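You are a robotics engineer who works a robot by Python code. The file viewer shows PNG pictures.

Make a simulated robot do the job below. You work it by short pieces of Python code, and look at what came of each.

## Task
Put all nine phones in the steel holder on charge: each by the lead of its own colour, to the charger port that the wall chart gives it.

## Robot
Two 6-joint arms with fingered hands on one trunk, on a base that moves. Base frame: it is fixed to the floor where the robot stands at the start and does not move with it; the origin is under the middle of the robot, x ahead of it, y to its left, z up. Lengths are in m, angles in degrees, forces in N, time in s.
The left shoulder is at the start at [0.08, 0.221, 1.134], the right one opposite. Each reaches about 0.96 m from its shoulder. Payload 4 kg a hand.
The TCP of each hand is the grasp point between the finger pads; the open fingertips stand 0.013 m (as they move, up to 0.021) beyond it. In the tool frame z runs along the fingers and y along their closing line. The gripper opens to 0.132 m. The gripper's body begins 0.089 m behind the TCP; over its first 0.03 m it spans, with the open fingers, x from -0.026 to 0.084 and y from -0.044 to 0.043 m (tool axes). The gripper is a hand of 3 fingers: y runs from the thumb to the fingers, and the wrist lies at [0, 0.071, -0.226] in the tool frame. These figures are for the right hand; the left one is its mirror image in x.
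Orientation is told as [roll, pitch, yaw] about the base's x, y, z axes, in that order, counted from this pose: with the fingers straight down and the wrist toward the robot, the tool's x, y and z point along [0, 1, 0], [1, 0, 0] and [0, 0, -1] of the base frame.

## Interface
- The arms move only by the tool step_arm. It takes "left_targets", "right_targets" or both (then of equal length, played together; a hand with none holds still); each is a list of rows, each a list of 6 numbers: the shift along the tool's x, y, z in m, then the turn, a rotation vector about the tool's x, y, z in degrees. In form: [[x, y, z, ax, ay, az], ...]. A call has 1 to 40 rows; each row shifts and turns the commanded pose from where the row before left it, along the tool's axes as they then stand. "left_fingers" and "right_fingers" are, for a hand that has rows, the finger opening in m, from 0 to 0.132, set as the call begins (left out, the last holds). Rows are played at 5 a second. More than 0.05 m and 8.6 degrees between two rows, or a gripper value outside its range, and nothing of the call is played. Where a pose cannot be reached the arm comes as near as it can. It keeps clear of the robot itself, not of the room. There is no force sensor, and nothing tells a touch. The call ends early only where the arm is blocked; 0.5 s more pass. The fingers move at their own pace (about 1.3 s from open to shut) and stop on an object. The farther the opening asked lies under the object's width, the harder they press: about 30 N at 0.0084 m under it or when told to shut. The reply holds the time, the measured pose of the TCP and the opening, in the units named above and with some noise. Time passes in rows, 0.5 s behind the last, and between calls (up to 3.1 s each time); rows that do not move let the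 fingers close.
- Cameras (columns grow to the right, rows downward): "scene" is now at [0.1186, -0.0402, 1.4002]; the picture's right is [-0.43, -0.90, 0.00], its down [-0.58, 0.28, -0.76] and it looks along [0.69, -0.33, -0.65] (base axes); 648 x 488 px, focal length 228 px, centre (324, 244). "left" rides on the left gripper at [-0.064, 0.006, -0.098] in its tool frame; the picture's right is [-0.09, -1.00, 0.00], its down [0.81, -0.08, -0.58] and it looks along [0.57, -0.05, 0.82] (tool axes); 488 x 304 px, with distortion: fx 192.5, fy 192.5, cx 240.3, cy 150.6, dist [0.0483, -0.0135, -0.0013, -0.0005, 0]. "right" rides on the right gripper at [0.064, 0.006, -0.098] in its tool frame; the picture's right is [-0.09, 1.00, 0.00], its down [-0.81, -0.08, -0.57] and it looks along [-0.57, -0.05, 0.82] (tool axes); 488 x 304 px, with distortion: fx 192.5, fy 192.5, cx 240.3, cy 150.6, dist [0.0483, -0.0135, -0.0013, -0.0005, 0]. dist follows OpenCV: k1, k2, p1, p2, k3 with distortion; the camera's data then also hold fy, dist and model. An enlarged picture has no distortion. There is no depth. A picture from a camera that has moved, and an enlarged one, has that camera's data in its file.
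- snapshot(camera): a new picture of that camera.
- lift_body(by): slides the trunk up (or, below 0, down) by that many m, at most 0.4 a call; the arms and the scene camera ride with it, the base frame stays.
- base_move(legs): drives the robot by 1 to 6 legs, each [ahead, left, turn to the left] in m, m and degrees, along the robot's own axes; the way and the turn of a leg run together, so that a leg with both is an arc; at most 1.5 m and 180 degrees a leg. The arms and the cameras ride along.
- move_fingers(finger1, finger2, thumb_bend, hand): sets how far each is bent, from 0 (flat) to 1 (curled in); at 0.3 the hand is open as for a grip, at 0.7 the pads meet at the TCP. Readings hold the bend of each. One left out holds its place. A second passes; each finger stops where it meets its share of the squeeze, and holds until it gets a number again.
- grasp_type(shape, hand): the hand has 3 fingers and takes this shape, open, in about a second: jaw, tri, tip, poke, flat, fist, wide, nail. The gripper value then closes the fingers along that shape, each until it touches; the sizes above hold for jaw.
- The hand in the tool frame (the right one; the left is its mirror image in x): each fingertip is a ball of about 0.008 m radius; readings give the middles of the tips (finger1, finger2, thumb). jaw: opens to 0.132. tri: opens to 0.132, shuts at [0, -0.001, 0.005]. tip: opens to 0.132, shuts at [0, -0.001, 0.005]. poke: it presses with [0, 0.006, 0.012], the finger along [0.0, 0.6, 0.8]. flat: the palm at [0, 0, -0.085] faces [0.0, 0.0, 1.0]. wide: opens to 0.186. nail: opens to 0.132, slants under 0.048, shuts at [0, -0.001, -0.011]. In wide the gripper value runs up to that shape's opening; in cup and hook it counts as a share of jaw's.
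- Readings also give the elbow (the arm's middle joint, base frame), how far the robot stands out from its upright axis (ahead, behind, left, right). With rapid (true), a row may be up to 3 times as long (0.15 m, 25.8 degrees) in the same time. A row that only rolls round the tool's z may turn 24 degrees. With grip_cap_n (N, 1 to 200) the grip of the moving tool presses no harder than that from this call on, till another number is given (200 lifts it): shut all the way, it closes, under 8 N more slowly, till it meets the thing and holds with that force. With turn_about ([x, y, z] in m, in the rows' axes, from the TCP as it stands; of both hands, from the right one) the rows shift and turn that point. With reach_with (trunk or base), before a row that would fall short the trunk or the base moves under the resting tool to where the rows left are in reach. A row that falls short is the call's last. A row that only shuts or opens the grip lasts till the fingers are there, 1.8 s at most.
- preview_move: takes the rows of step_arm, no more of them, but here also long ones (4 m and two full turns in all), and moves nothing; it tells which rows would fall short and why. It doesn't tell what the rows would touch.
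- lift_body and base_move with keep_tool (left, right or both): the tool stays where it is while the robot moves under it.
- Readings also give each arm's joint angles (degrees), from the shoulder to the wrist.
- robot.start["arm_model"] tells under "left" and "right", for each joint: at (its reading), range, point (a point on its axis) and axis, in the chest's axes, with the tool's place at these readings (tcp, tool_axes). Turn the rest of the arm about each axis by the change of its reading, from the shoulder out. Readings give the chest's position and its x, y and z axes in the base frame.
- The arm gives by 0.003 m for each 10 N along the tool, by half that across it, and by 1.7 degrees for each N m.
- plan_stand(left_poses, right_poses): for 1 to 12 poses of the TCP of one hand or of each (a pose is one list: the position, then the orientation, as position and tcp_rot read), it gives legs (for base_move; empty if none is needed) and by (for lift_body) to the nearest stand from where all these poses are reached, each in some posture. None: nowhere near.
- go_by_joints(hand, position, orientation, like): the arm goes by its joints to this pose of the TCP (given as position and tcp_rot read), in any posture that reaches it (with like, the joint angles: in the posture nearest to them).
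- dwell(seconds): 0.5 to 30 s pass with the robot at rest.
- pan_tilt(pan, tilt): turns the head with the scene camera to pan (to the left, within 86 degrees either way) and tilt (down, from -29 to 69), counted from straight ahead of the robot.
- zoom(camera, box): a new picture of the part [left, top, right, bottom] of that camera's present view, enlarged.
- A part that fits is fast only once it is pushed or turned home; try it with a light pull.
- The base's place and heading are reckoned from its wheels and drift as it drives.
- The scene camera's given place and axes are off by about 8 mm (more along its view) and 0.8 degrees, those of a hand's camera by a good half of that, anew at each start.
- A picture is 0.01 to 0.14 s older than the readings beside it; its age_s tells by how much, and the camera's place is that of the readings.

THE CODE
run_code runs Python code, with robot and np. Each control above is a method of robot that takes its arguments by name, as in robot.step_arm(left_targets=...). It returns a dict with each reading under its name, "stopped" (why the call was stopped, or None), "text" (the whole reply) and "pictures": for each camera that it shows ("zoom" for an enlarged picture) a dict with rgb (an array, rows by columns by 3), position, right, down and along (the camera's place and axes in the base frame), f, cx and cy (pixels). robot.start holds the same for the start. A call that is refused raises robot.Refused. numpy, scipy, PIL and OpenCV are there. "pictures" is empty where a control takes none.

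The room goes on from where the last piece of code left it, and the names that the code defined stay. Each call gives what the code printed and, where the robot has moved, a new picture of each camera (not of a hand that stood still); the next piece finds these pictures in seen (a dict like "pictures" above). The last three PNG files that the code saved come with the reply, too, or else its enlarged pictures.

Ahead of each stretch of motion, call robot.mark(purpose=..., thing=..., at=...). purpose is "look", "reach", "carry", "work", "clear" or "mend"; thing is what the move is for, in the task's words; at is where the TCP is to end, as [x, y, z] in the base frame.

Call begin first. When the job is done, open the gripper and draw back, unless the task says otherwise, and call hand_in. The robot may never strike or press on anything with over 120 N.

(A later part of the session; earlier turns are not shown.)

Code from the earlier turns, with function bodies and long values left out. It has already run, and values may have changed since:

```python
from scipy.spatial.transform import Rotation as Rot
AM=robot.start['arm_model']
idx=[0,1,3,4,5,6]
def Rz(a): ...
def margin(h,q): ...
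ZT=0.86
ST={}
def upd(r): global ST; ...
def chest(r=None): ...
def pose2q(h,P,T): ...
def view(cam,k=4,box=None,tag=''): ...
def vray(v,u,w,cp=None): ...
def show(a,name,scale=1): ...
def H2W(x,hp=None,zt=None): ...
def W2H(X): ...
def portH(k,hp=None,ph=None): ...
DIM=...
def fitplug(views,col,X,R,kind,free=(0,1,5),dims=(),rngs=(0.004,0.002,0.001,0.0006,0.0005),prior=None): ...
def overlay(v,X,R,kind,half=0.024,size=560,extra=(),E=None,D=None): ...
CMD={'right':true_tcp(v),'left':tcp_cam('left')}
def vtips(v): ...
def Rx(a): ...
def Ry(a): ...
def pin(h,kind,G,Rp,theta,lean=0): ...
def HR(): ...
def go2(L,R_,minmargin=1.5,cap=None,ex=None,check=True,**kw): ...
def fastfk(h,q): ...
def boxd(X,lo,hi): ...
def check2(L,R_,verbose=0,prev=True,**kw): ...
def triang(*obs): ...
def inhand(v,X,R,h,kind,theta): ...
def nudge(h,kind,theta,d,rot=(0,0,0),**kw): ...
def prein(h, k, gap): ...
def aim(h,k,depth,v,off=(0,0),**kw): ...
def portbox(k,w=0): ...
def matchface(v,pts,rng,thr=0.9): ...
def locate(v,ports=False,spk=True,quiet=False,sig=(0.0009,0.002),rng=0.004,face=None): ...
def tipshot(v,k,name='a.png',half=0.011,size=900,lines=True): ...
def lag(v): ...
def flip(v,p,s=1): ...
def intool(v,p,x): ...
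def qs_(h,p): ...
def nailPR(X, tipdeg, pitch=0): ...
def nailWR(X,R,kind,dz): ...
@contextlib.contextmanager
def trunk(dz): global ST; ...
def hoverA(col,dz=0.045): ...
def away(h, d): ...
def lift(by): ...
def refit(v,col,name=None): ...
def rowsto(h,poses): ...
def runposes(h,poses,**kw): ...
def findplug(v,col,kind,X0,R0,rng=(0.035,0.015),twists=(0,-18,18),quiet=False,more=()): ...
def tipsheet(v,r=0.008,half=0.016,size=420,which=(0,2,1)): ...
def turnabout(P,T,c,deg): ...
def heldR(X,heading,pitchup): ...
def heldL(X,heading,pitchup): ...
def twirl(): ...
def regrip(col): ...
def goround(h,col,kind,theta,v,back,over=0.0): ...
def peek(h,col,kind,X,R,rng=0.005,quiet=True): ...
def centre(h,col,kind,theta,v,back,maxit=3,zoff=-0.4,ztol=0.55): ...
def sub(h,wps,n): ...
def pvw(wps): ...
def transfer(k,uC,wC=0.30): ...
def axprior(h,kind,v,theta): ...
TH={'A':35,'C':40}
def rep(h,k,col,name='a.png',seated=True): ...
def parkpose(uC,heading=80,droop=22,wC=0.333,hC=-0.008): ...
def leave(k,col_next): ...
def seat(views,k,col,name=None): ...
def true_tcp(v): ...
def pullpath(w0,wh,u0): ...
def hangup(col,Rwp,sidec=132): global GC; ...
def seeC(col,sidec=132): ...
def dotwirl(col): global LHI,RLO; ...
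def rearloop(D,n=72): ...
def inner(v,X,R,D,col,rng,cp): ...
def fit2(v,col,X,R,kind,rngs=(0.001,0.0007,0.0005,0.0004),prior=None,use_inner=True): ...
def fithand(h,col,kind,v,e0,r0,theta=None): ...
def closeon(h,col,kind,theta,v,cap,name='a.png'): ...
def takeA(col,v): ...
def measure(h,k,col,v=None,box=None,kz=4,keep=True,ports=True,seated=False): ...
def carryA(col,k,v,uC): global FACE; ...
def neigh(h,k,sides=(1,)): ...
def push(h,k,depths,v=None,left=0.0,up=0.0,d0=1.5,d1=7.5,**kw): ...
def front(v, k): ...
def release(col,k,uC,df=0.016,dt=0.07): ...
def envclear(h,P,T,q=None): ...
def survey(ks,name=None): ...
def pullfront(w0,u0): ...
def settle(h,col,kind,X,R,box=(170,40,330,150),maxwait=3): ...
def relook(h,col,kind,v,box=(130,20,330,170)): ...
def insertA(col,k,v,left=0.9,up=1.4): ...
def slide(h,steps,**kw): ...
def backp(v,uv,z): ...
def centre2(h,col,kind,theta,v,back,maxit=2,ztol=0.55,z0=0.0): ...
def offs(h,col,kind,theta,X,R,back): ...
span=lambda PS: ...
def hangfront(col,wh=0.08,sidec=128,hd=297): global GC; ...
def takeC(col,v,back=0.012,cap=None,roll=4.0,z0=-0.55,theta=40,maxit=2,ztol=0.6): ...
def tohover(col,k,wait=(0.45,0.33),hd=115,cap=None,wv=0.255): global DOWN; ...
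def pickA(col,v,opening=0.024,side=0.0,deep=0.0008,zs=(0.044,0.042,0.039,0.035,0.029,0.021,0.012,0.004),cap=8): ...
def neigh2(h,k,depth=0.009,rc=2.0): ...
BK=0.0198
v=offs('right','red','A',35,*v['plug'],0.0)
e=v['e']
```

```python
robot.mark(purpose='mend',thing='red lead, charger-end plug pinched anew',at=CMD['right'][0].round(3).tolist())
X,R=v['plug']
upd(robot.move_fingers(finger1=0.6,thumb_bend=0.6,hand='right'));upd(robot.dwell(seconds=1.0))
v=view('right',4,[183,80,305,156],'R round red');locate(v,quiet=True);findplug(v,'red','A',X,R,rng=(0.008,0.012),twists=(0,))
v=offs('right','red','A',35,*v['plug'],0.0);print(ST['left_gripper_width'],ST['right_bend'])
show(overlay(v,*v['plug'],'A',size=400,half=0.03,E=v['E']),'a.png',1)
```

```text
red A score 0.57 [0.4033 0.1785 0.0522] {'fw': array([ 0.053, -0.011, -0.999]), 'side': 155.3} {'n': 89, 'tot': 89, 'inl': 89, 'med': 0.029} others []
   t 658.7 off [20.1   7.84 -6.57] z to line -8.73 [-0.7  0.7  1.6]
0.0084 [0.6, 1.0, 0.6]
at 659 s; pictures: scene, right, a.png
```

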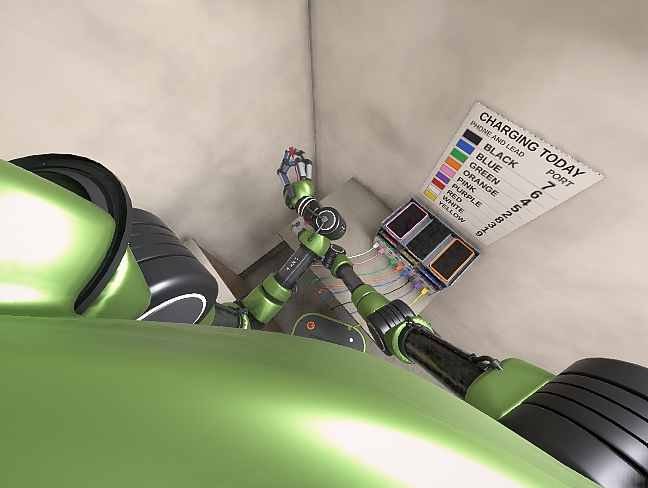

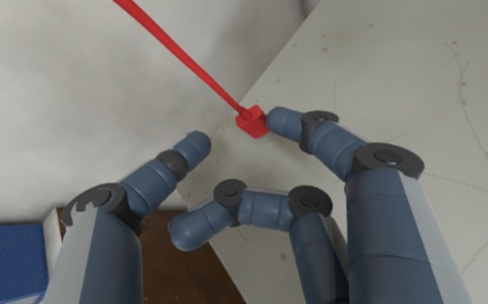

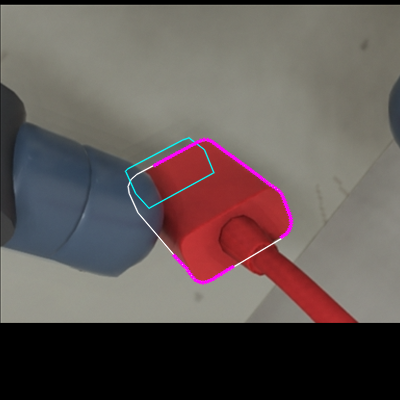

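```python
tgt=np.array([19.0,0.6,-0.95])
for it in range(3):
    e=v['e']-tgt;ez=e[2]-v['s']*e[1]
    if abs(e[0])<1.0 and abs(e[1])<1.8 and abs(ez)<0.6: break
    m=np.where(np.abs(e)>(0.7,1.2,0),e,0);m[2]=ez+v['s']*m[1]
    nudge('right','A',35,m,quiet=True,v=0.005)
    v=offs('right','red','A',35,*v['plug'],0.0)
e=v['e']-tgt;ez=e[2]-v['s']*e[1]
if abs(e[0])<1.2 and abs(e[1])<2 and abs(ez)<0.7:
    vP=closeon('right','red','A',35,v,cap=None);print(neigh2('right','p3'),neigh2('right','p3',0.004))
else: show(overlay(v,*v['plug'],'A',size=300,half=0.022,E=v['E']),'a.png',1)
```

```text
t 659.9 off [19.34 -0.64  0.26] z to line 0.44 [-0.1  0.8  1.2]
   t 660.5 off [19.52 -0.69  0.08] z to line 0.27 [-0.2  0.4  1.3]
   t 661.1 off [19.84  1.35 -1.33] z to line -1.7 [-0.2  0.4  1.3]
closed [0.65, 1.0, 0.71] 0.0122 t 662.2
   in hand [array([20.2,  3.4,  0.7]), array([-4.1, -0.1,  1. ])] balls [[-19.5, 12.5, 0.2], [-19.9, -15.4, -2.3]] {'n': 55, 'tot': 57, 'inl': 47, 'inner': 8, 'bias': 0.04}
[0.2, -3.7] [0.3, -0.5]
at 662 s; pictures: scene, right, a.png
```

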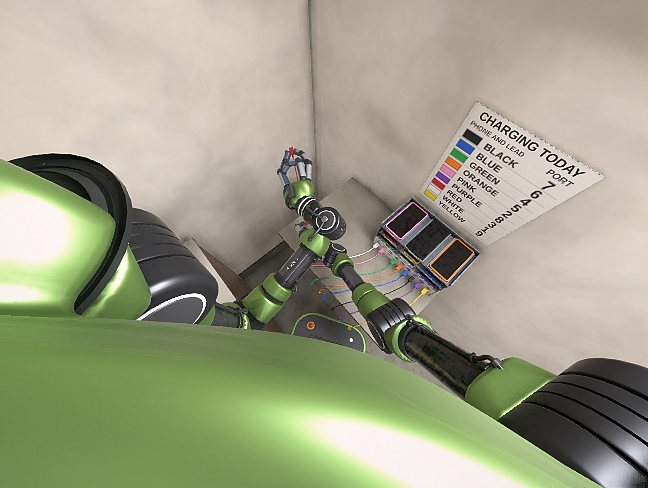

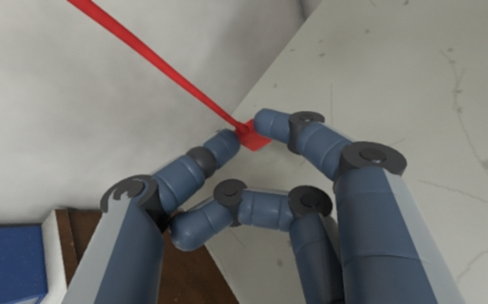

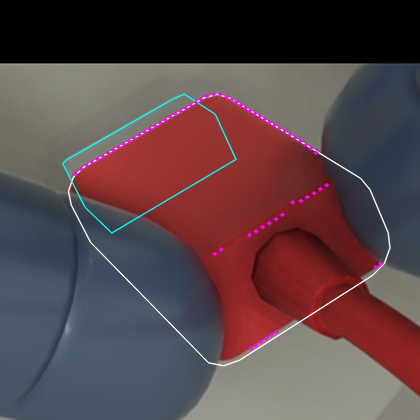

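```python
v=carryA('red','p3',vP,0.262)
X,R=v['plug'];print(((vtips(v)-X)@R*1000).round(1)[[0,2]].tolist(),neigh2('right','p3'))
show(np.hstack([overlay(v,X,R,'A',half=0.02,size=480,E=v['E'],extra=[portbox('p3')]),tipshot(v,'p3',size=480,lines=False)]),'a.png',1)
```

```text
left 26 rows margin 10 jump 5 {'wall': (349, 0), 'holder': (207, 25), 'table': (79, 25), 'desk': (277, 2), 'body': (57, 14)} end q [  -6.   -7.   98.   28. -105.   97.]
  right 26 rows margin 11 jump 8 {'wall': (227, 25), 'holder': (32, 25), 'table': (28, 25), 'desk': (318, 0), 'body': (93, 15)} end q [ -32.    1.   77.  -25. -102.   11.]
  arms apart mm 80 at row 5 end 82
  span at home 0.313
left 26 rows; margin 10 reading-cmd [-0.   2.5 -1.7] [ 0.06 -0.09 -0.29] chest 1.5776 t 668.7
right 26 rows; margin 11 reading-cmd [-1.6 -0.1 -0.7] [-0.03  0.08  0.07] chest 1.5776 t 668.7
0.0084 0.0121
   tip in/left/up [-15.11  -2.54  -0.85] ang [ 2.   0.5 -0.4] | slip [-0.1 -0.5 -0.3] [ 2.1  0.6 -0.6] lag [-0.99  1.98  0.47] n 49 49 13 loc sd [0.13 0.21 0.13]
[[-20.2, 12.0, -0.3], [-19.7, -15.2, -1.6]] [-0.2, -3.4]
at 669 s; pictures: scene, right, left, a.png
```

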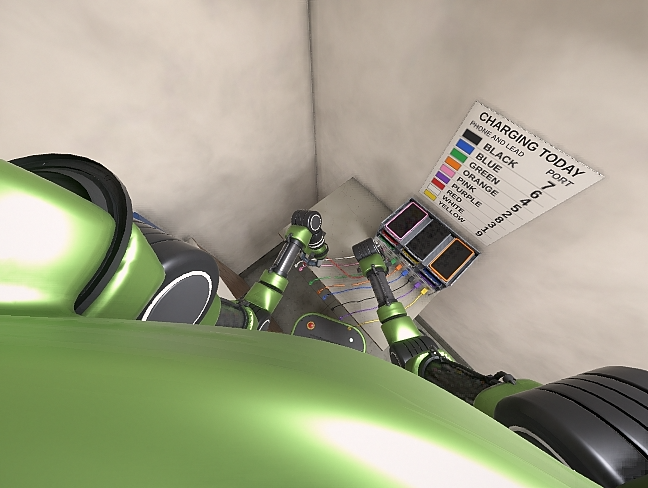

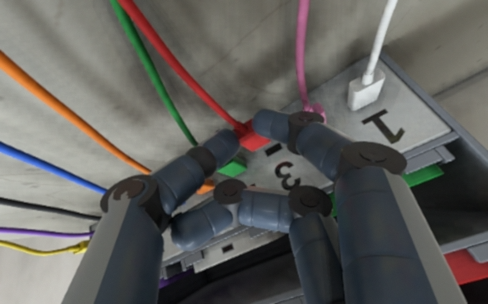

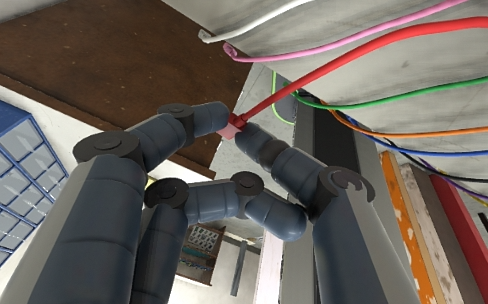

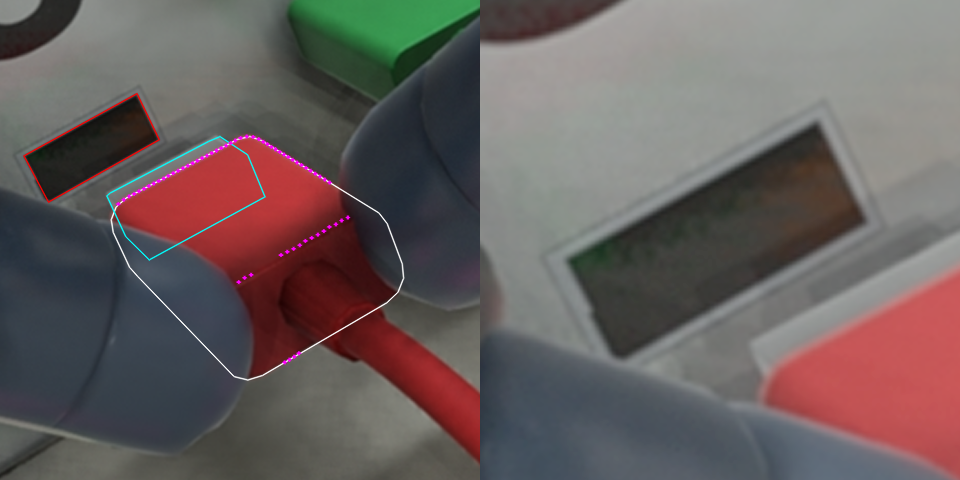

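```python
k='p3';col='red'
aim('right',k,-0.0025,v,quiet=True);v=measure('right',k,col)
assert np.abs(v['tip'][1:]).max()<2 and np.abs(v['ang']).max()<2.5
robot.mark(purpose='work',thing=f'{col} lead, charger-end plug into port {k[1]}',at=prein('right',k,-0.009)[0].round(3).tolist())
push('right',k,[-2.0,-0.5,1.5,3.5,5.5,7.5,9.5],v,left=1.2,up=1.3)
v=rep('right',k,col,name='a.png');print(front(v,k))
vz=view('right',4,[130,90,290,200],'thumb');show(vz['rgb'][::-1,::-1],'b.png',1)
```

```text
tip in/left/up [-2.57 -0.7   0.78] ang [ 0.1 -1.   0.1] | slip [ 0.1 -0.   0.4] [-0.  -1.1  0.1] lag [ 0.15  0.68 -0.3 ] n 52 52 11 loc sd [0.07 0.11 0.07]
   tip in/left/up [4.12 0.03 0.11] ang [ 0.9 -2.7  1.8] | slip [ 1.  -0.8 -0.3] [ 1.1 -2.8  1.6] lag [6.3  0.7  1.24] n 50 50 12 loc sd [0.19 0.2  0.09]
   balls [[-20.8, 12.7, 1.6], [-21.2, -13.7, 0.0]] t 671.4
1.52
at 671 s; pictures: scene, right, a.png, b.png
```

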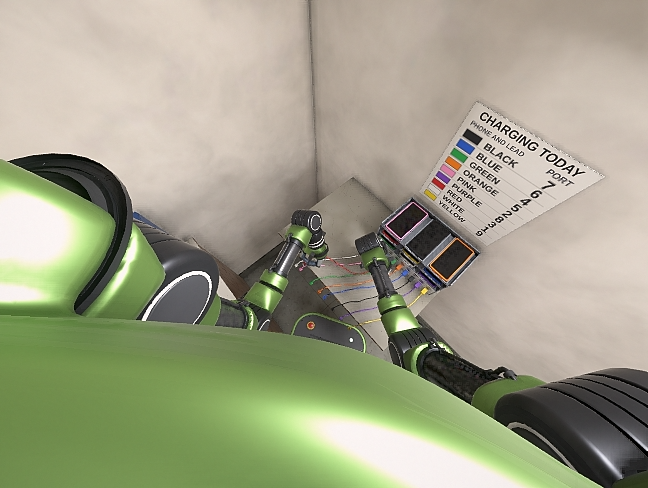

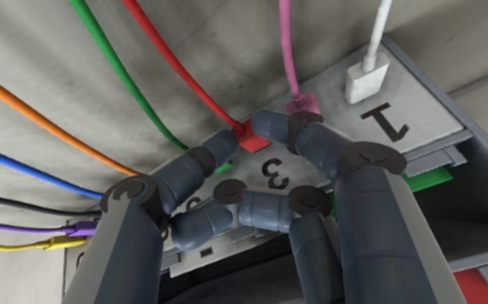

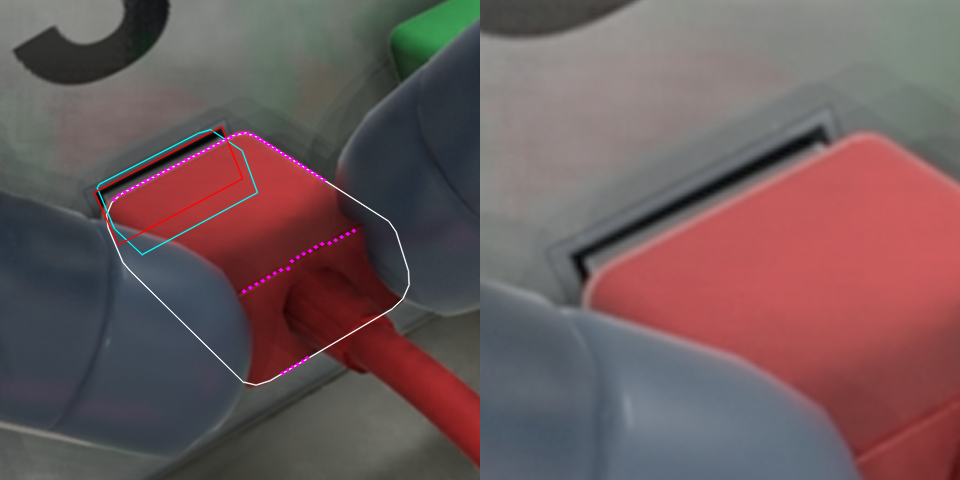

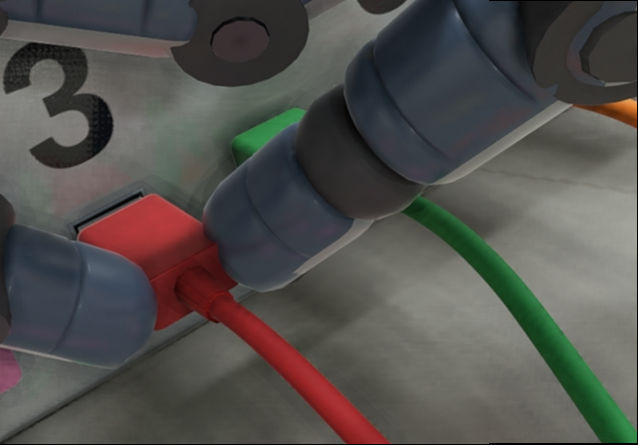

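```python
slide('right',[(1.3,0.35,0.5),(1.5,0.3,0.4),(1.5,0,0)])
v=rep('right',k,col,name='a.png');print(front(v,k))
```

```text
slide [4.3 0.6 0.9] 
   tip in/left/up [ 7.5  -0.01 -0.11] ang [2.2 0.3 1.3] | slip [-0.9 -1.1 -1.2] [ 1.3  2.8 -0.7] lag [6.41 0.27 0.61] n 48 48 21 loc sd [0.19 0.19 0.08]
   balls [[-21.0, 13.1, 1.8], [-20.9, -13.6, 0.6]] t 672.5
3.28
at 672 s; pictures: scene, right, a.png
```

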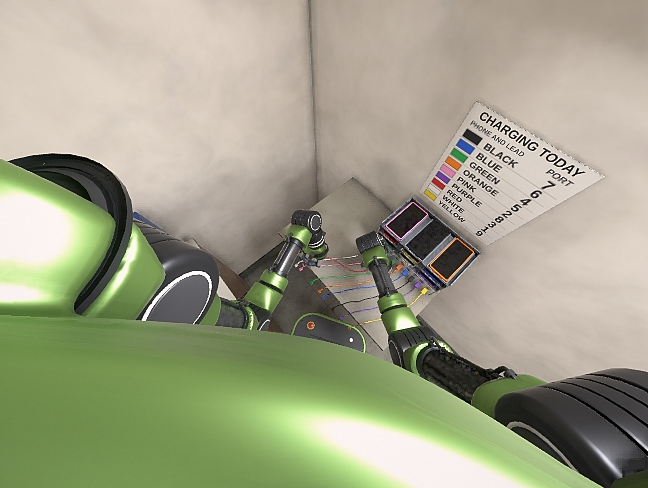

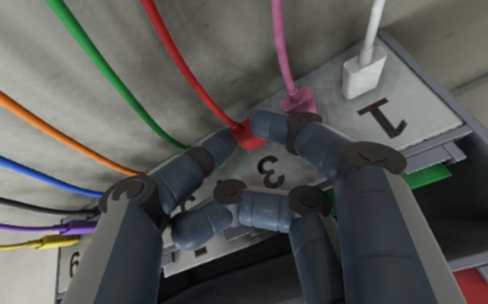

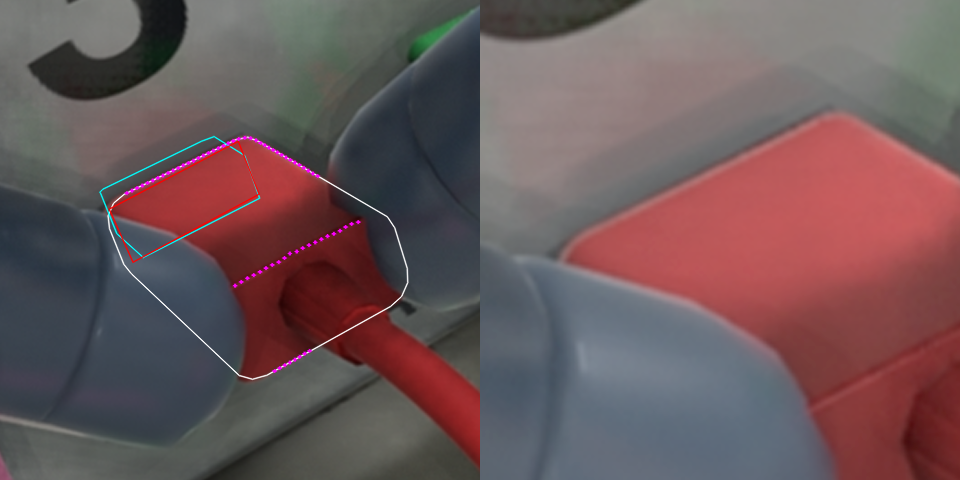

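```python
slide('right',[(1.3,0.2,0),(1.3,0.1,0)])
v=rep('right',k,col,name='a.png');print(front(v,k))
```

```text
slide [2.6 0.3 0. ] 
   tip in/left/up [ 9.18  0.08 -0.06] ang [ 3.  -0.2  0.2] | slip [-0.3 -0.4  0.3] [ 0.8 -0.5 -1. ] lag [ 7.06 -0.11  0.94] n 48 48 21 loc sd [0.19 0.19 0.08]
   balls [[-20.9, 13.1, 1.5], [-20.3, -13.6, 0.7]] t 673.1
3.99
at 673 s; pictures: scene, a.png
```

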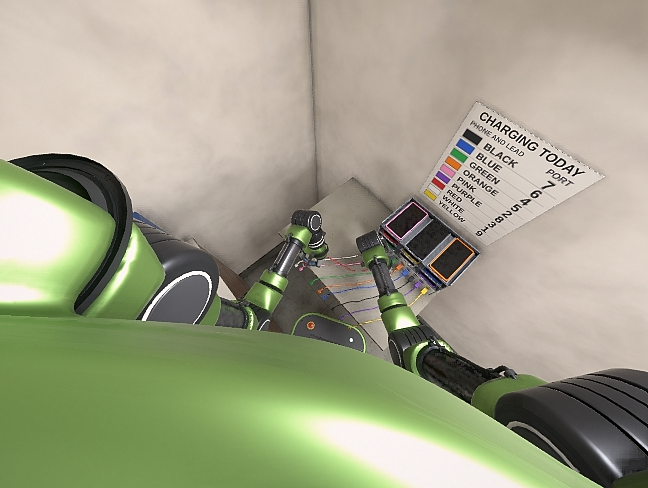

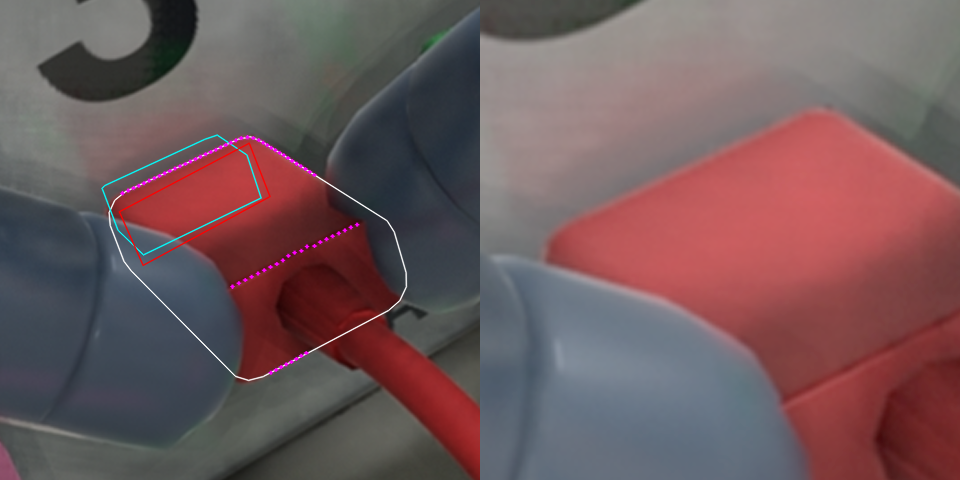

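```python
slide('right',[(0.7,0,0)]+[(-2.9,-0.37,-0.5)]*3)
v=rep('right',k,col,name='a.png');print(front(v,k),ST['right_bend'])
```

```text
slide [-8.  -1.1 -1.5] 
   tip in/left/up [9.15 0.03 0.05] ang [ 3.1 -1.1 -0.3] | slip [0.8 0.1 0.3] [-0.  -0.5 -0.3] lag [-0.03 -1.24 -0.11] n 46 47 15 loc sd [0.19 0.19 0.08]
   balls [[-21.8, 12.9, 1.4], [-21.1, -13.8, 0.5]] t 674.2
3.92 [0.67, 1.0, 0.7]
at 674 s; pictures: scene, a.png
```

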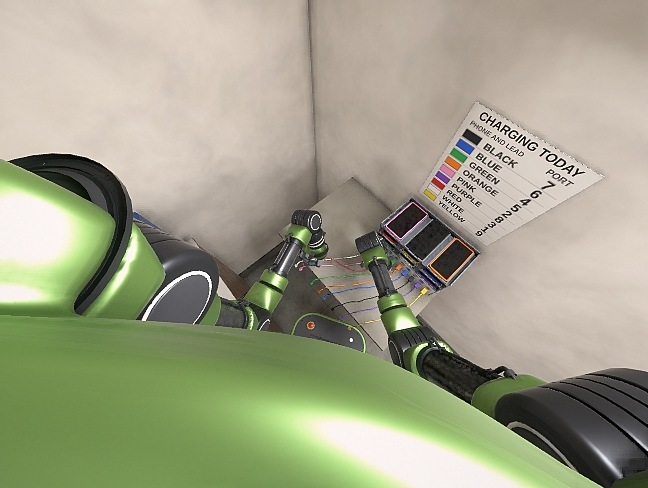

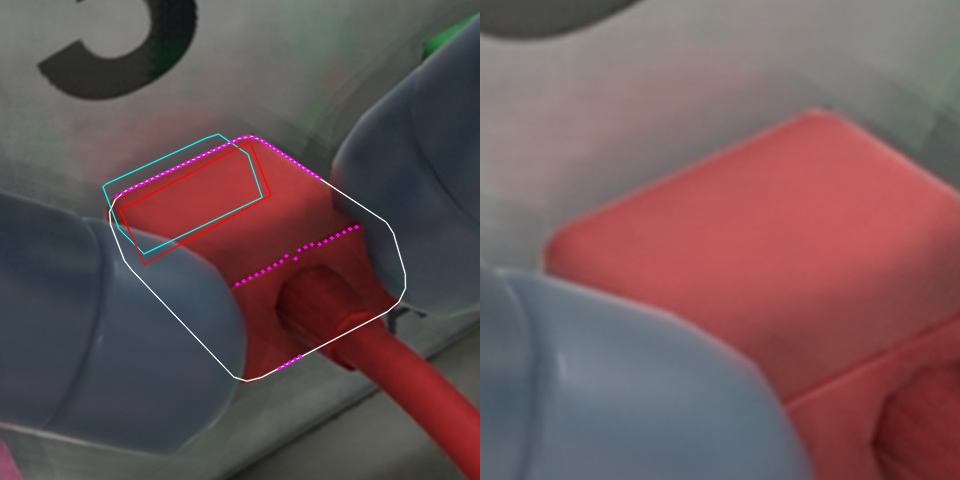

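```python
b=ST['right_bend']
robot.mark(purpose='clear',thing='red lead, charger-end plug',at=away('right',(0,0.014,0.034))[0].round(3).tolist())
upd(robot.step_arm(right_targets=[[0]*6],grip_cap_n=8))
upd(robot.move_fingers(finger1=round(b[0]-0.022,3),thumb_bend=round(b[2]-0.016,3),hand='right'));print(b,ST['right_bend'],np.array(ST['right_fingertips'])[[0,2]].tolist(),ST['right_gripper_width'])
Lpk=parkpose(0.247,80,35,0.338,-0.021);L=[(Lpk[0]+HR()@[0.004,-0.004,0.03],Lpk[1]),Lpk];R_=[away('right',(0,0.005,0.006)),away('right',(0,0.014,0.034))]
check2(L,R_,v=0.02,w=6,mode='hyb',prev=False)
vz=view('right',6,[200,104,281,155],'slack');show(vz['rgb'][::-1,::-1],'a.png',1)
```

```text
[0.67, 1.0, 0.7] [0.64, 1.0, 0.7] [[0.0113, 0.0197, 0.0037], [-0.0005, -0.0112, 0.0043]] 0.017
  left 8 rows margin 12 jump 6 {'wall': (382, 0), 'holder': (214, 0), 'table': (16, 7), 'desk': (223, 7), 'body': (41, 4)} end q [  3. -18.  92.  34. -86.  74.]
  right 8 rows margin 7 jump 2 {'wall': (204, 0), 'holder': (9, 0), 'table': (32, 0), 'desk': (458, 4), 'body': (166, 7)} end q [ -31.    2.   82.  -27. -108.    6.]
  arms apart mm 101 at row 0 end 164
at 676 s; pictures: scene, right, a.png
```

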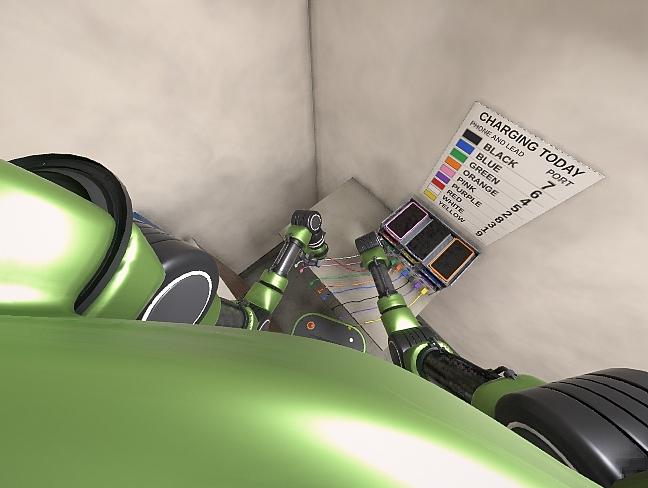

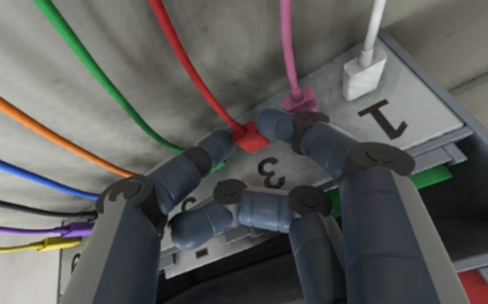

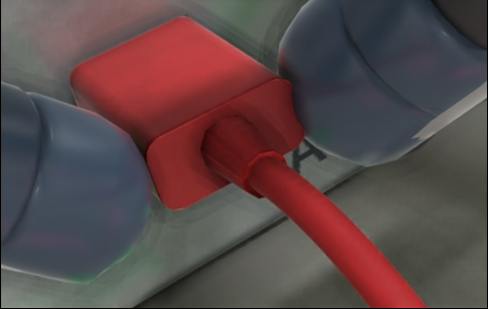

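```python
robot.mark(purpose='carry',thing='red lead, phone-end plug to the table edge',at=Lpk[0].round(3).tolist())
go2(L,R_,v=0.02,w=6,mode='hyb')
upd(robot.move_fingers(finger1=0.62,thumb_bend=0.62,hand='left'))
vz=view('right',4,[100,20,400,200],'after');locate(vz,ports=False,quiet=True);show(vz['rgb'][::-1,::-1],'a.png',1)
```

```text
left 8 rows; margin 12 reading-cmd [ 3.4  4.2 -0.4] [ 0.05 -0.32  0.  ] chest 1.5775 t 678.0
right 8 rows; margin 7 reading-cmd [ 2.6 -0.7 -2.1] [-0.23  0.01  0.1 ] chest 1.5775 t 678.0
at 680 s; pictures: scene, right, left, a.png
```

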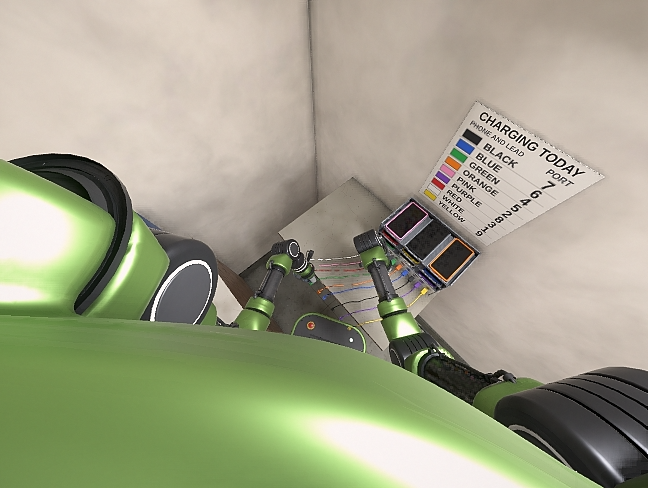

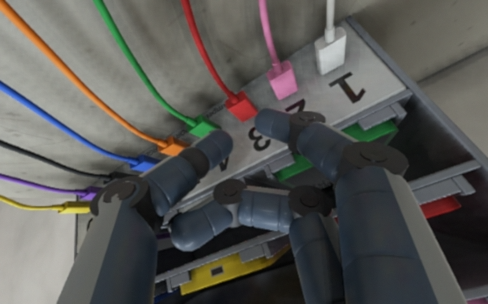

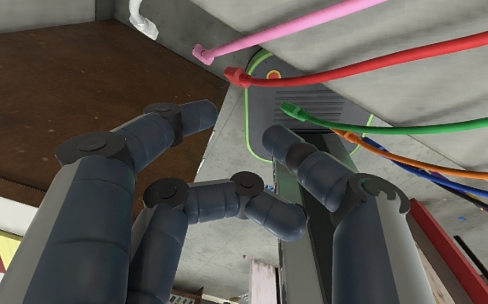

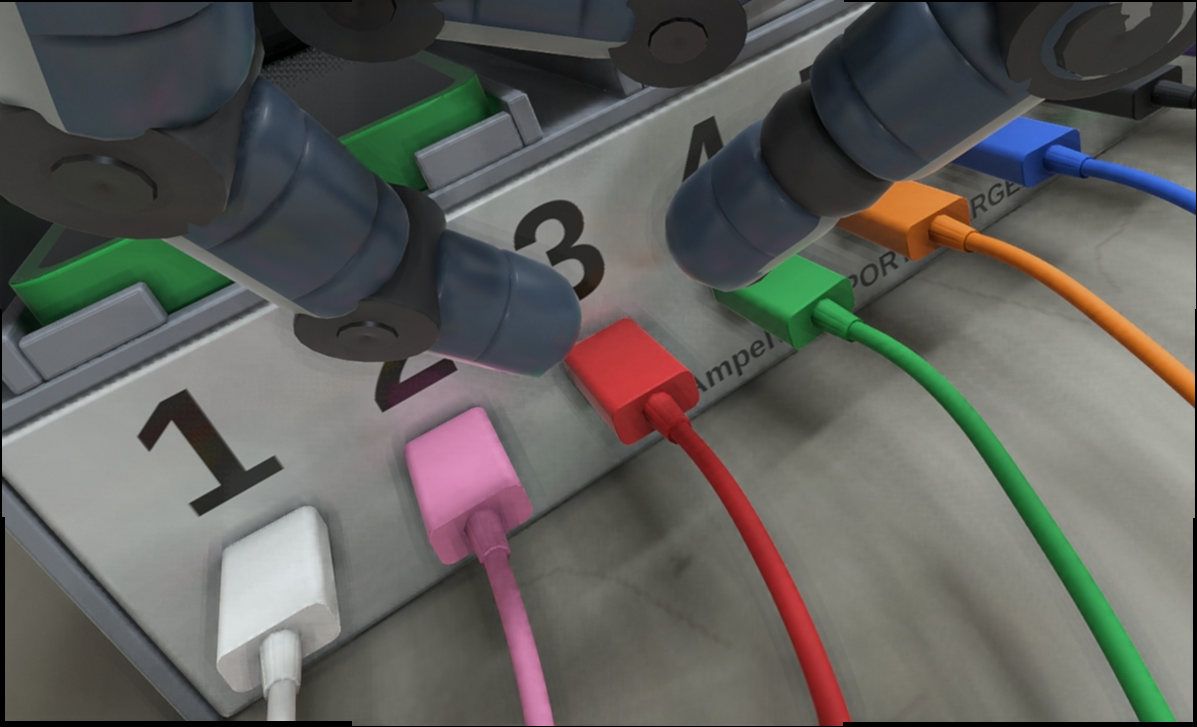

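```python
vL=view('left',3,[0,0,488,304],'L at edge');locate(vL);show(vL['rgb'],'a.png',1)
vS=view('scene',6,(285,245,375,340),'edge');locate(vS,sig=(0.002,0.002));show(vS['rgb'],'b.png',1.6)
print(DIM,TH)
```

```text
locate L at edge 0 [] 0 med None dv [0. 0. 0.] [0. 0. 0.] sd [0.9 0.9 0.9]
locate edge 3 [] 0 med 0.06 dv [-0.09  0.25 -0.3 ] [-0.02 -0.    0.02] sd [1.39 1.4  1.13]
{'A': {'L': 0.024, 'W': 0.0158, 'H': 0.0083, 'r': 0.0023, 'tl': 0.009, 'tw': 0.012, 'th': 0.0045}, 'C': {'L': 0.02, 'W': 0.012, 'H': 0.0064, 'r': 0.0019, 'tl': 0.007, 'tw': 0.0083, 'th': 0.0026}} {'A': 35, 'C': 40}
at 680 s; pictures: a.png, b.png
```

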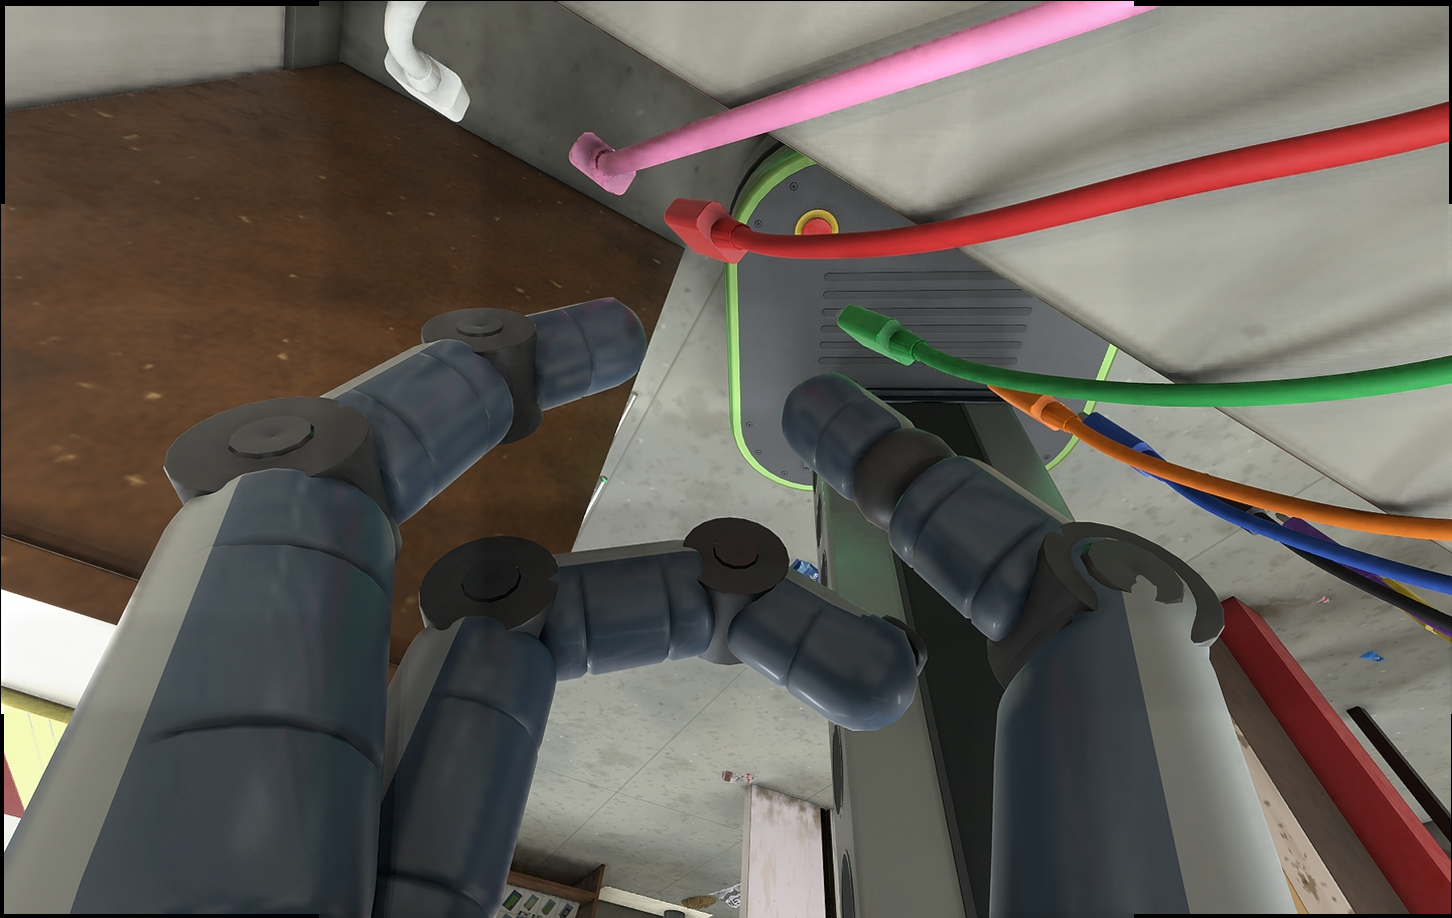

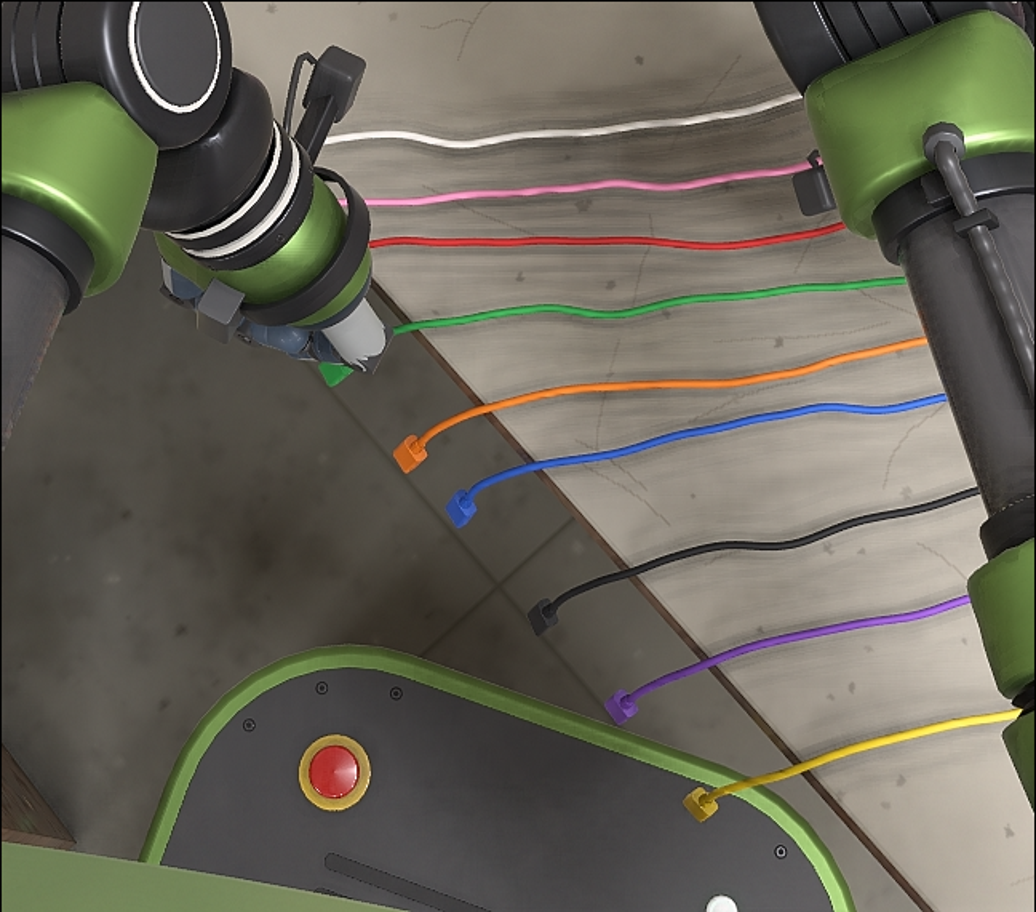

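```python
P,T=true_tcp(vL)
def ontool(v,uv,xplane):
    P,T=true_tcp(v);o,d=vray(v,*uv);o=T.T@(o-P);d=T.T@d;return o+d*(xplane-o[0])/d[0]
for nm,c_,e_,xp in[('f2 k1',(490,582),[(420,590),(558,575)],0.012-0.0095),('f2 k2',(735,552),[(684,548),(789,560)],0.012-0.0085),('f1 k1',(272,437),[(165,462),(372,425)],-0.012-0.0095),('f1 k2',(479,327),[(421,332),(536,324)],-0.012-0.0085),('th k1',(1135,572),[(1043,545),(1222,615)],-0.011)]:
    c0=ontool(vL,c_,xp);print(nm,(c0*1000).round(1),[round(np.linalg.norm(ontool(vL,e,xp)-c0)*1000,1) for e in e_])
print('tips',ST['left_fingertips'],ST['left_bend'])
for nm,uv,xp in[('f2 tip',(868,678),0.012),('f1 tip',(603,342),-0.012),('th tip',(828,418),0.0),('th k2',(895,478),0.0)]: print(nm,(ontool(vL,uv,xp)*1000).round(1))
def fitat(views,col,X,hds=(55,75,95),drs=(45,60,72),rolls=(0,-20,20)):
    res=[]
    for hd in hds:
        for dr in drs:
            for ro in rolls:
                R=HR()@Rz(hd)@Ry(dr)@Rx(ro)
                try:
                    Xf,Rf,D,info=fitplug(views,col,X+R[:,0]*0.010,R,'C',free=range(6),rngs=(0.003,0.002,0.001,0.0006))
                    res.append((info['inl']/max(info['tot'],1)-info['med'],Xf,Rf,info))
                except Exception as e: pass
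    res.sort(key=lambda a:-a[0]);return res
def hdr(R):
    M=HR().T@R;a=Rot.from_matrix(M).as_euler('ZYX',degrees=True);return a.round(0)
CP={}
pxL=dict(white=(425,85),pink=(602,163),red=(703,230),green=(870,330),orange=(1025,402),blue=(1115,432))
pxS={c:np.array(p)/1.6 for c,p in dict(green=(333,372),orange=(408,455),blue=(460,508),black=(542,617),purple=(620,707),yellow=(700,803)).items()}
for c in('orange','blue','green'): X,e=triang((vL,pxL[c]),(vS,pxS[c]));print(c,W2H(X).round(3),e)
```

```text
f2 k1 [  2.5  29.7 -40.2] [np.float64(8.5), np.float64(8.7)]
f2 k2 [  3.5  -3.4 -30.6] [np.float64(7.7), np.float64(8.2)]
f1 k1 [-21.5  47.5 -44. ] [np.float64(8.5), np.float64(9.0)]
f1 k2 [-20.5  37.1 -11.5] [np.float64(7.9), np.float64(8.2)]
th k1 [-11.  -50.4 -44.3] [np.float64(10.6), np.float64(9.1)]
tips [[-0.0118, 0.0222, 0.0055], [0.0124, -0.0207, -0.0423], [0.0003, -0.0228, 0.0036]] [0.62, 1.0, 0.61]
f2 tip [ 12.  -22.7 -45.1]
f1 tip [-12.   21.3   5. ]
th tip [  0.  -22.7   4.8]
th k2 [ -0.  -31.5 -13.6]
orange [ 0.158  0.322 -0.066] [0.04, 0.04]
blue [ 0.125  0.319 -0.072] [0.38, 0.38]
green [ 0.209  0.323 -0.061] [0.07, 0.07]
at 680 s; pictures: none, as the robot has not moved
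```

```python
def onh(v,uv,h_):
    o,d=vray(v,*uv);return o+d*(ZT+h_-o[2])/d[2]
for c in['white','pink','red','green','orange','blue','black','purple','yellow']:
    if c in('orange','blue'): X,_=triang((vL,pxL[c]),(vS,pxS[c]));vs_=[vL,vS] if c=='orange' else [vS];hs=[None]
    elif c=='green': X,_=triang((vL,pxL[c]),(vS,pxS[c]));vs_=[vL];hs=[None]
    elif c in pxL: vs_=[vL];hs=[-0.04,-0.055]
    else: vs_=[vS];hs=[-0.06]
    res=[]
    for h_ in hs:
        if h_ is not None: X=onh(vs_[0],pxL[c] if c in pxL else pxS[c],h_)
        res+=fitat(vs_,c,X,hds=(55,80),drs=(48,66),rolls=(0,-20,20))
    res.sort(key=lambda a:-a[0]);s,X,R,info=res[0];CP[c]=(X,R)
    print(c,round(s,2),W2H(X-R[:,0]*0.01).round(3),hdr(R),info,[(round(r[0],2),hdr(r[2]).tolist()) for r in res[1:4]])
show(np.hstack([overlay(vL if c in('white','pink','red','green') else vS,*CP[c],'C',size=200,half=0.018) for c in CP]),'a.png',0.9)
```

```text
white 0.98 [ 0.315  0.319 -0.048] [ 60.  64. -23.] {'n': 88, 'tot': 88, 'inl': 88, 'med': 0.018} [(0.98, [60.0, 64.0, -23.0]), (0.98, [60.0, 64.0, -23.0]), (0.98, [60.0, 64.0, -23.0])]
pink 0.97 [ 0.282  0.317 -0.051] [ 60.  68. -19.] {'n': 67, 'tot': 68, 'inl': 67, 'med': 0.02} [(0.96, [60.0, 68.0, -19.0]), (0.96, [60.0, 68.0, -19.0]), (0.96, [60.0, 68.0, -19.0])]
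red 0.99 [ 0.257  0.316 -0.045] [ 51.  60. -21.] {'n': 82, 'tot': 82, 'inl': 82, 'med': 0.014} [(0.99, [51.0, 60.0, -21.0]), (0.99, [51.0, 60.0, -21.0]), (0.99, [51.0, 60.0, -21.0])]
green 0.98 [ 0.211  0.32  -0.052] [ 63.  66. -17.] {'n': 90, 'tot': 90, 'inl': 90, 'med': 0.015} [(0.98, [63.0, 66.0, -17.0]), (0.98, [63.0, 66.0, -17.0]), (0.98, [62.0, 66.0, -18.0])]
orange 0.65 [ 0.158  0.321 -0.066] [ 65.  72. -19.] {'n': 146, 'tot': 188, 'inl': 131, 'med': 0.043} [(0.65, [65.0, 72.0, -19.0]), (0.64, [65.0, 72.0, -19.0]), (0.64, [65.0, 72.0, -19.0])]
blue 0.94 [ 0.126  0.318 -0.082] [80. 75. -1.] {'n': 82, 'tot': 82, 'inl': 80, 'med': 0.034} [(0.94, [80.0, 75.0, -1.0]), (0.94, [80.0, 75.0, -1.0]), (0.94, [80.0, 75.0, -1.0])]
black 0.6 [ 0.075  0.307 -0.217] [82. 71. 12.] {'n': 76, 'tot': 88, 'inl': 58, 'med': 0.06} [(0.6, [82.0, 71.0, 12.0]), (0.6, [82.0, 71.0, 12.0]), (0.6, [82.0, 70.0, 13.0])]
purple 0.93 [ 0.013  0.319 -0.103] [80. 79. -4.] {'n': 77, 'tot': 77, 'inl': 74, 'med': 0.035} [(0.93, [80.0, 79.0, -4.0]), (0.93, [80.0, 79.0, -4.0]), (0.92, [80.0, 79.0, -4.0])]
yellow 0.94 [-0.04   0.324 -0.07 ] [94. 83.  2.] {'n': 75, 'tot': 75, 'inl': 73, 'med': 0.035} [(0.94, [94.0, 83.0, 2.0]), (0.93, [94.0, 83.0, 2.0]), (0.93, [93.0, 83.0, 2.0])]
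at 680 s; pictures: a.png
```

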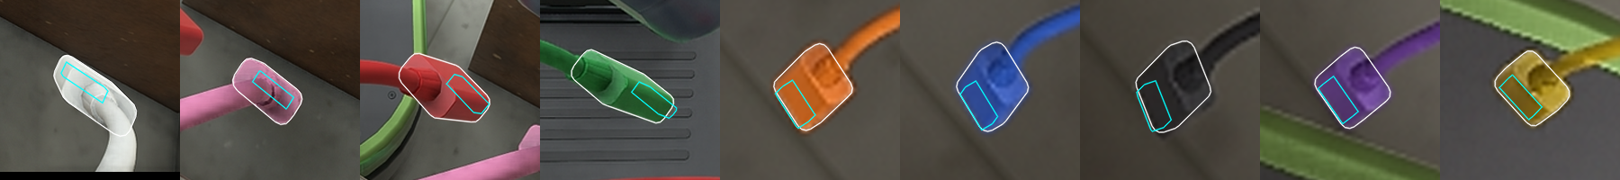

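```python
for c,h_ in dict(blue=-0.072,black=-0.072,purple=-0.075,yellow=-0.07).items():
    X=onh(vS,pxS[c],h_);R=CP[c][1] if c!='black' else HR()@Rz(80)@Ry(74);CP[c]=(X+R[:,0]*0.01,R)
X,_=triang((vL,pxL['green']),(vS,pxS['green']))
c_,C_=chest();print('chest',W2H(c_).round(3),'shoulder',W2H(c_+C_@np.array(AM['left']['point'][1])).round(3),np.round(AM['left']['point'],3).tolist())
print([l for l in ST['text'].split('\n') if 'stands' in l or 'axis' in l][:3]);print([k for k in ST])
def pickpose(c,theta=40,back=0.013,up=0.0,roll=4):
    X,R=CP[c];return pin('left','C',X-R[:,0]*back+R[:,2]*up,R@Rx(roll),theta)
def inspose(c,theta=40,back=0.013,gap=-0.007):
    R=HR()@Rz(-90);return pin('left','C',H2W(portH(c)+[0,0.007+gap+back,0]),R,theta)
for c in['green','white','purple','red','yellow','blue','pink','black','orange']:
    o=[]
    for p in(pickpose(c),inspose(c)):
        q=pose2q('left',*p)
        if q is None: o.append(None);continue
        _,_,E,W=fastfk('left',q);e=envclear('left',*p)
        o.append((q[idx].round(0).tolist(),round(margin('left',q)),'E',E.round(2).tolist(),'W',W.round(2).tolist(),round(e['table']*1000)))
    print(c,W2H(CP[c][0]).round(3),'\n   pick',*o[0],'\n   ins ',*(o[1] or [None]))
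```

```text
chest [-0.073  0.498  0.716] shoulder [0.156 0.543 0.717] [[0.076, 0.221, 0.104], [0.076, 0.221, 0.0], [0.144, 0.221, -0.089], [0.333, 0.221, -0.276], [0.444, 0.221, -0.307], [0.676, 0.221, -0.294], [0.663, 0.221, -0.363]]
['stands out: [0.501, 0.29, 0.298, 0.319]']
['stopped', 'text', 't', 'left_position', 'left_tcp_rot', 'left_gripper_width', 'left_shape', 'left_bend', 'left_fingertips', 'left_joint angles', 'left_elbow', 'right_position', 'right_tcp_rot', 'right_gripper_width', 'right_shape', 'right_bend', 'right_fingertips', 'right_joint angles', 'right_elbow', 'trunk travel left (down, up)', 'robot x, y, heading', 'stands out', 'chest position', 'chest axes', 'head pan, tilt', 'pictures']
green [ 0.212  0.324 -0.061] 
   pick [21.0, -23.0, 81.0, 52.0, -82.0, 23.0] 33 E [-0.03, 0.18, -0.36] W [0.23, 0.28, -0.57] 25 
   ins  [-45.0, 8.0, 76.0, -38.0, -80.0, -28.0] 35 E [0.14, 0.16, -0.36] W [0.38, -0.08, -0.44] 79
white [ 0.318  0.323 -0.057] 
   pick [34.0, -13.0, 76.0, 44.0, -90.0, 19.0] 25 E [0.04, 0.19, -0.37] W [0.27, 0.35, -0.56] 22 
   ins  [-57.0, 15.0, 67.0, -38.0, -86.0, -17.0] 29 E [0.15, 0.11, -0.35] W [0.33, -0.17, -0.44] 79
purple [ 0.013  0.325 -0.085] 
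   pick [-74.0, -25.0, 67.0, 171.0, -24.0, -30.0] -7 E [0.04, 0.34, -0.36] W [0.1, 0.14, -0.63] 33 
   ins  [-67.0, 26.0, 50.0, -37.0, -87.0, -6.0] 25 E [0.15, 0.04, -0.32] W [0.28, -0.26, -0.44] 79
red [ 0.261  0.32  -0.053] 
   pick [23.0, -17.0, 81.0, 41.0, -90.0, 22.0] 25 E [0.01, 0.19, -0.37] W [0.28, 0.3, -0.55] 16 
   ins  [-45.0, 7.0, 85.0, -38.0, -86.0, -33.0] 29 E [0.14, 0.16, -0.37] W [0.38, -0.08, -0.39] 125
yellow [-0.039  0.325 -0.08 ] 
   pick [-104.0, -17.0, 61.0, -122.0, -39.0, -77.0] 3 E [0.09, 0.29, -0.37] W [0.04, 0.09, -0.64] 31 
   ins  [-57.0, 13.0, 77.0, -38.0, -92.0, -22.0] 23 E [0.14, 0.12, -0.36] W [0.33, -0.17, -0.39] 125
blue [ 0.126  0.321 -0.082] 
   pick [9.0, -24.0, 70.0, 70.0, -74.0, 15.0] 41 E [-0.04, 0.2, -0.36] W [0.18, 0.24, -0.62] 29 
   ins  [-67.0, 23.0, 62.0, -37.0, -95.0, -11.0] 20 E [0.15, 0.05, -0.33] W [0.28, -0.26, -0.39] 125
pink [ 0.284  0.321 -0.06 ] 
   pick [33.0, -14.0, 74.0, 46.0, -93.0, 16.0] 22 E [0.03, 0.19, -0.37] W [0.27, 0.34, -0.58] 23 
   ins  [-45.0, 7.0, 92.0, -38.0, -92.0, -38.0] 23 E [0.14, 0.16, -0.37] W [0.38, -0.08, -0.34] 171
black [ 0.065  0.326 -0.082] 
   pick [-27.0, -27.0, 72.0, 92.0, -49.0, 20.0] 39 E [-0.05, 0.28, -0.35] W [0.15, 0.18, -0.62] 32 
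   ins  [-57.0, 13.0, 85.0, -38.0, -98.0, -27.0] 17 E [0.14, 0.12, -0.36] W [0.33, -0.17, -0.34] 171
orange [ 0.159  0.324 -0.076] 
   pick [12.0, -26.0, 76.0, 64.0, -71.0, 18.0] 40 E [-0.05, 0.19, -0.35] W [0.18, 0.24, -0.6] 27 
   ins  [-67.0, 22.0, 72.0, -38.0, -101.0, -16.0] 14 E [0.14, 0.06, -0.33] W [0.28, -0.26, -0.34] 171
at 680 s; pictures: none, as the robot has not moved
```

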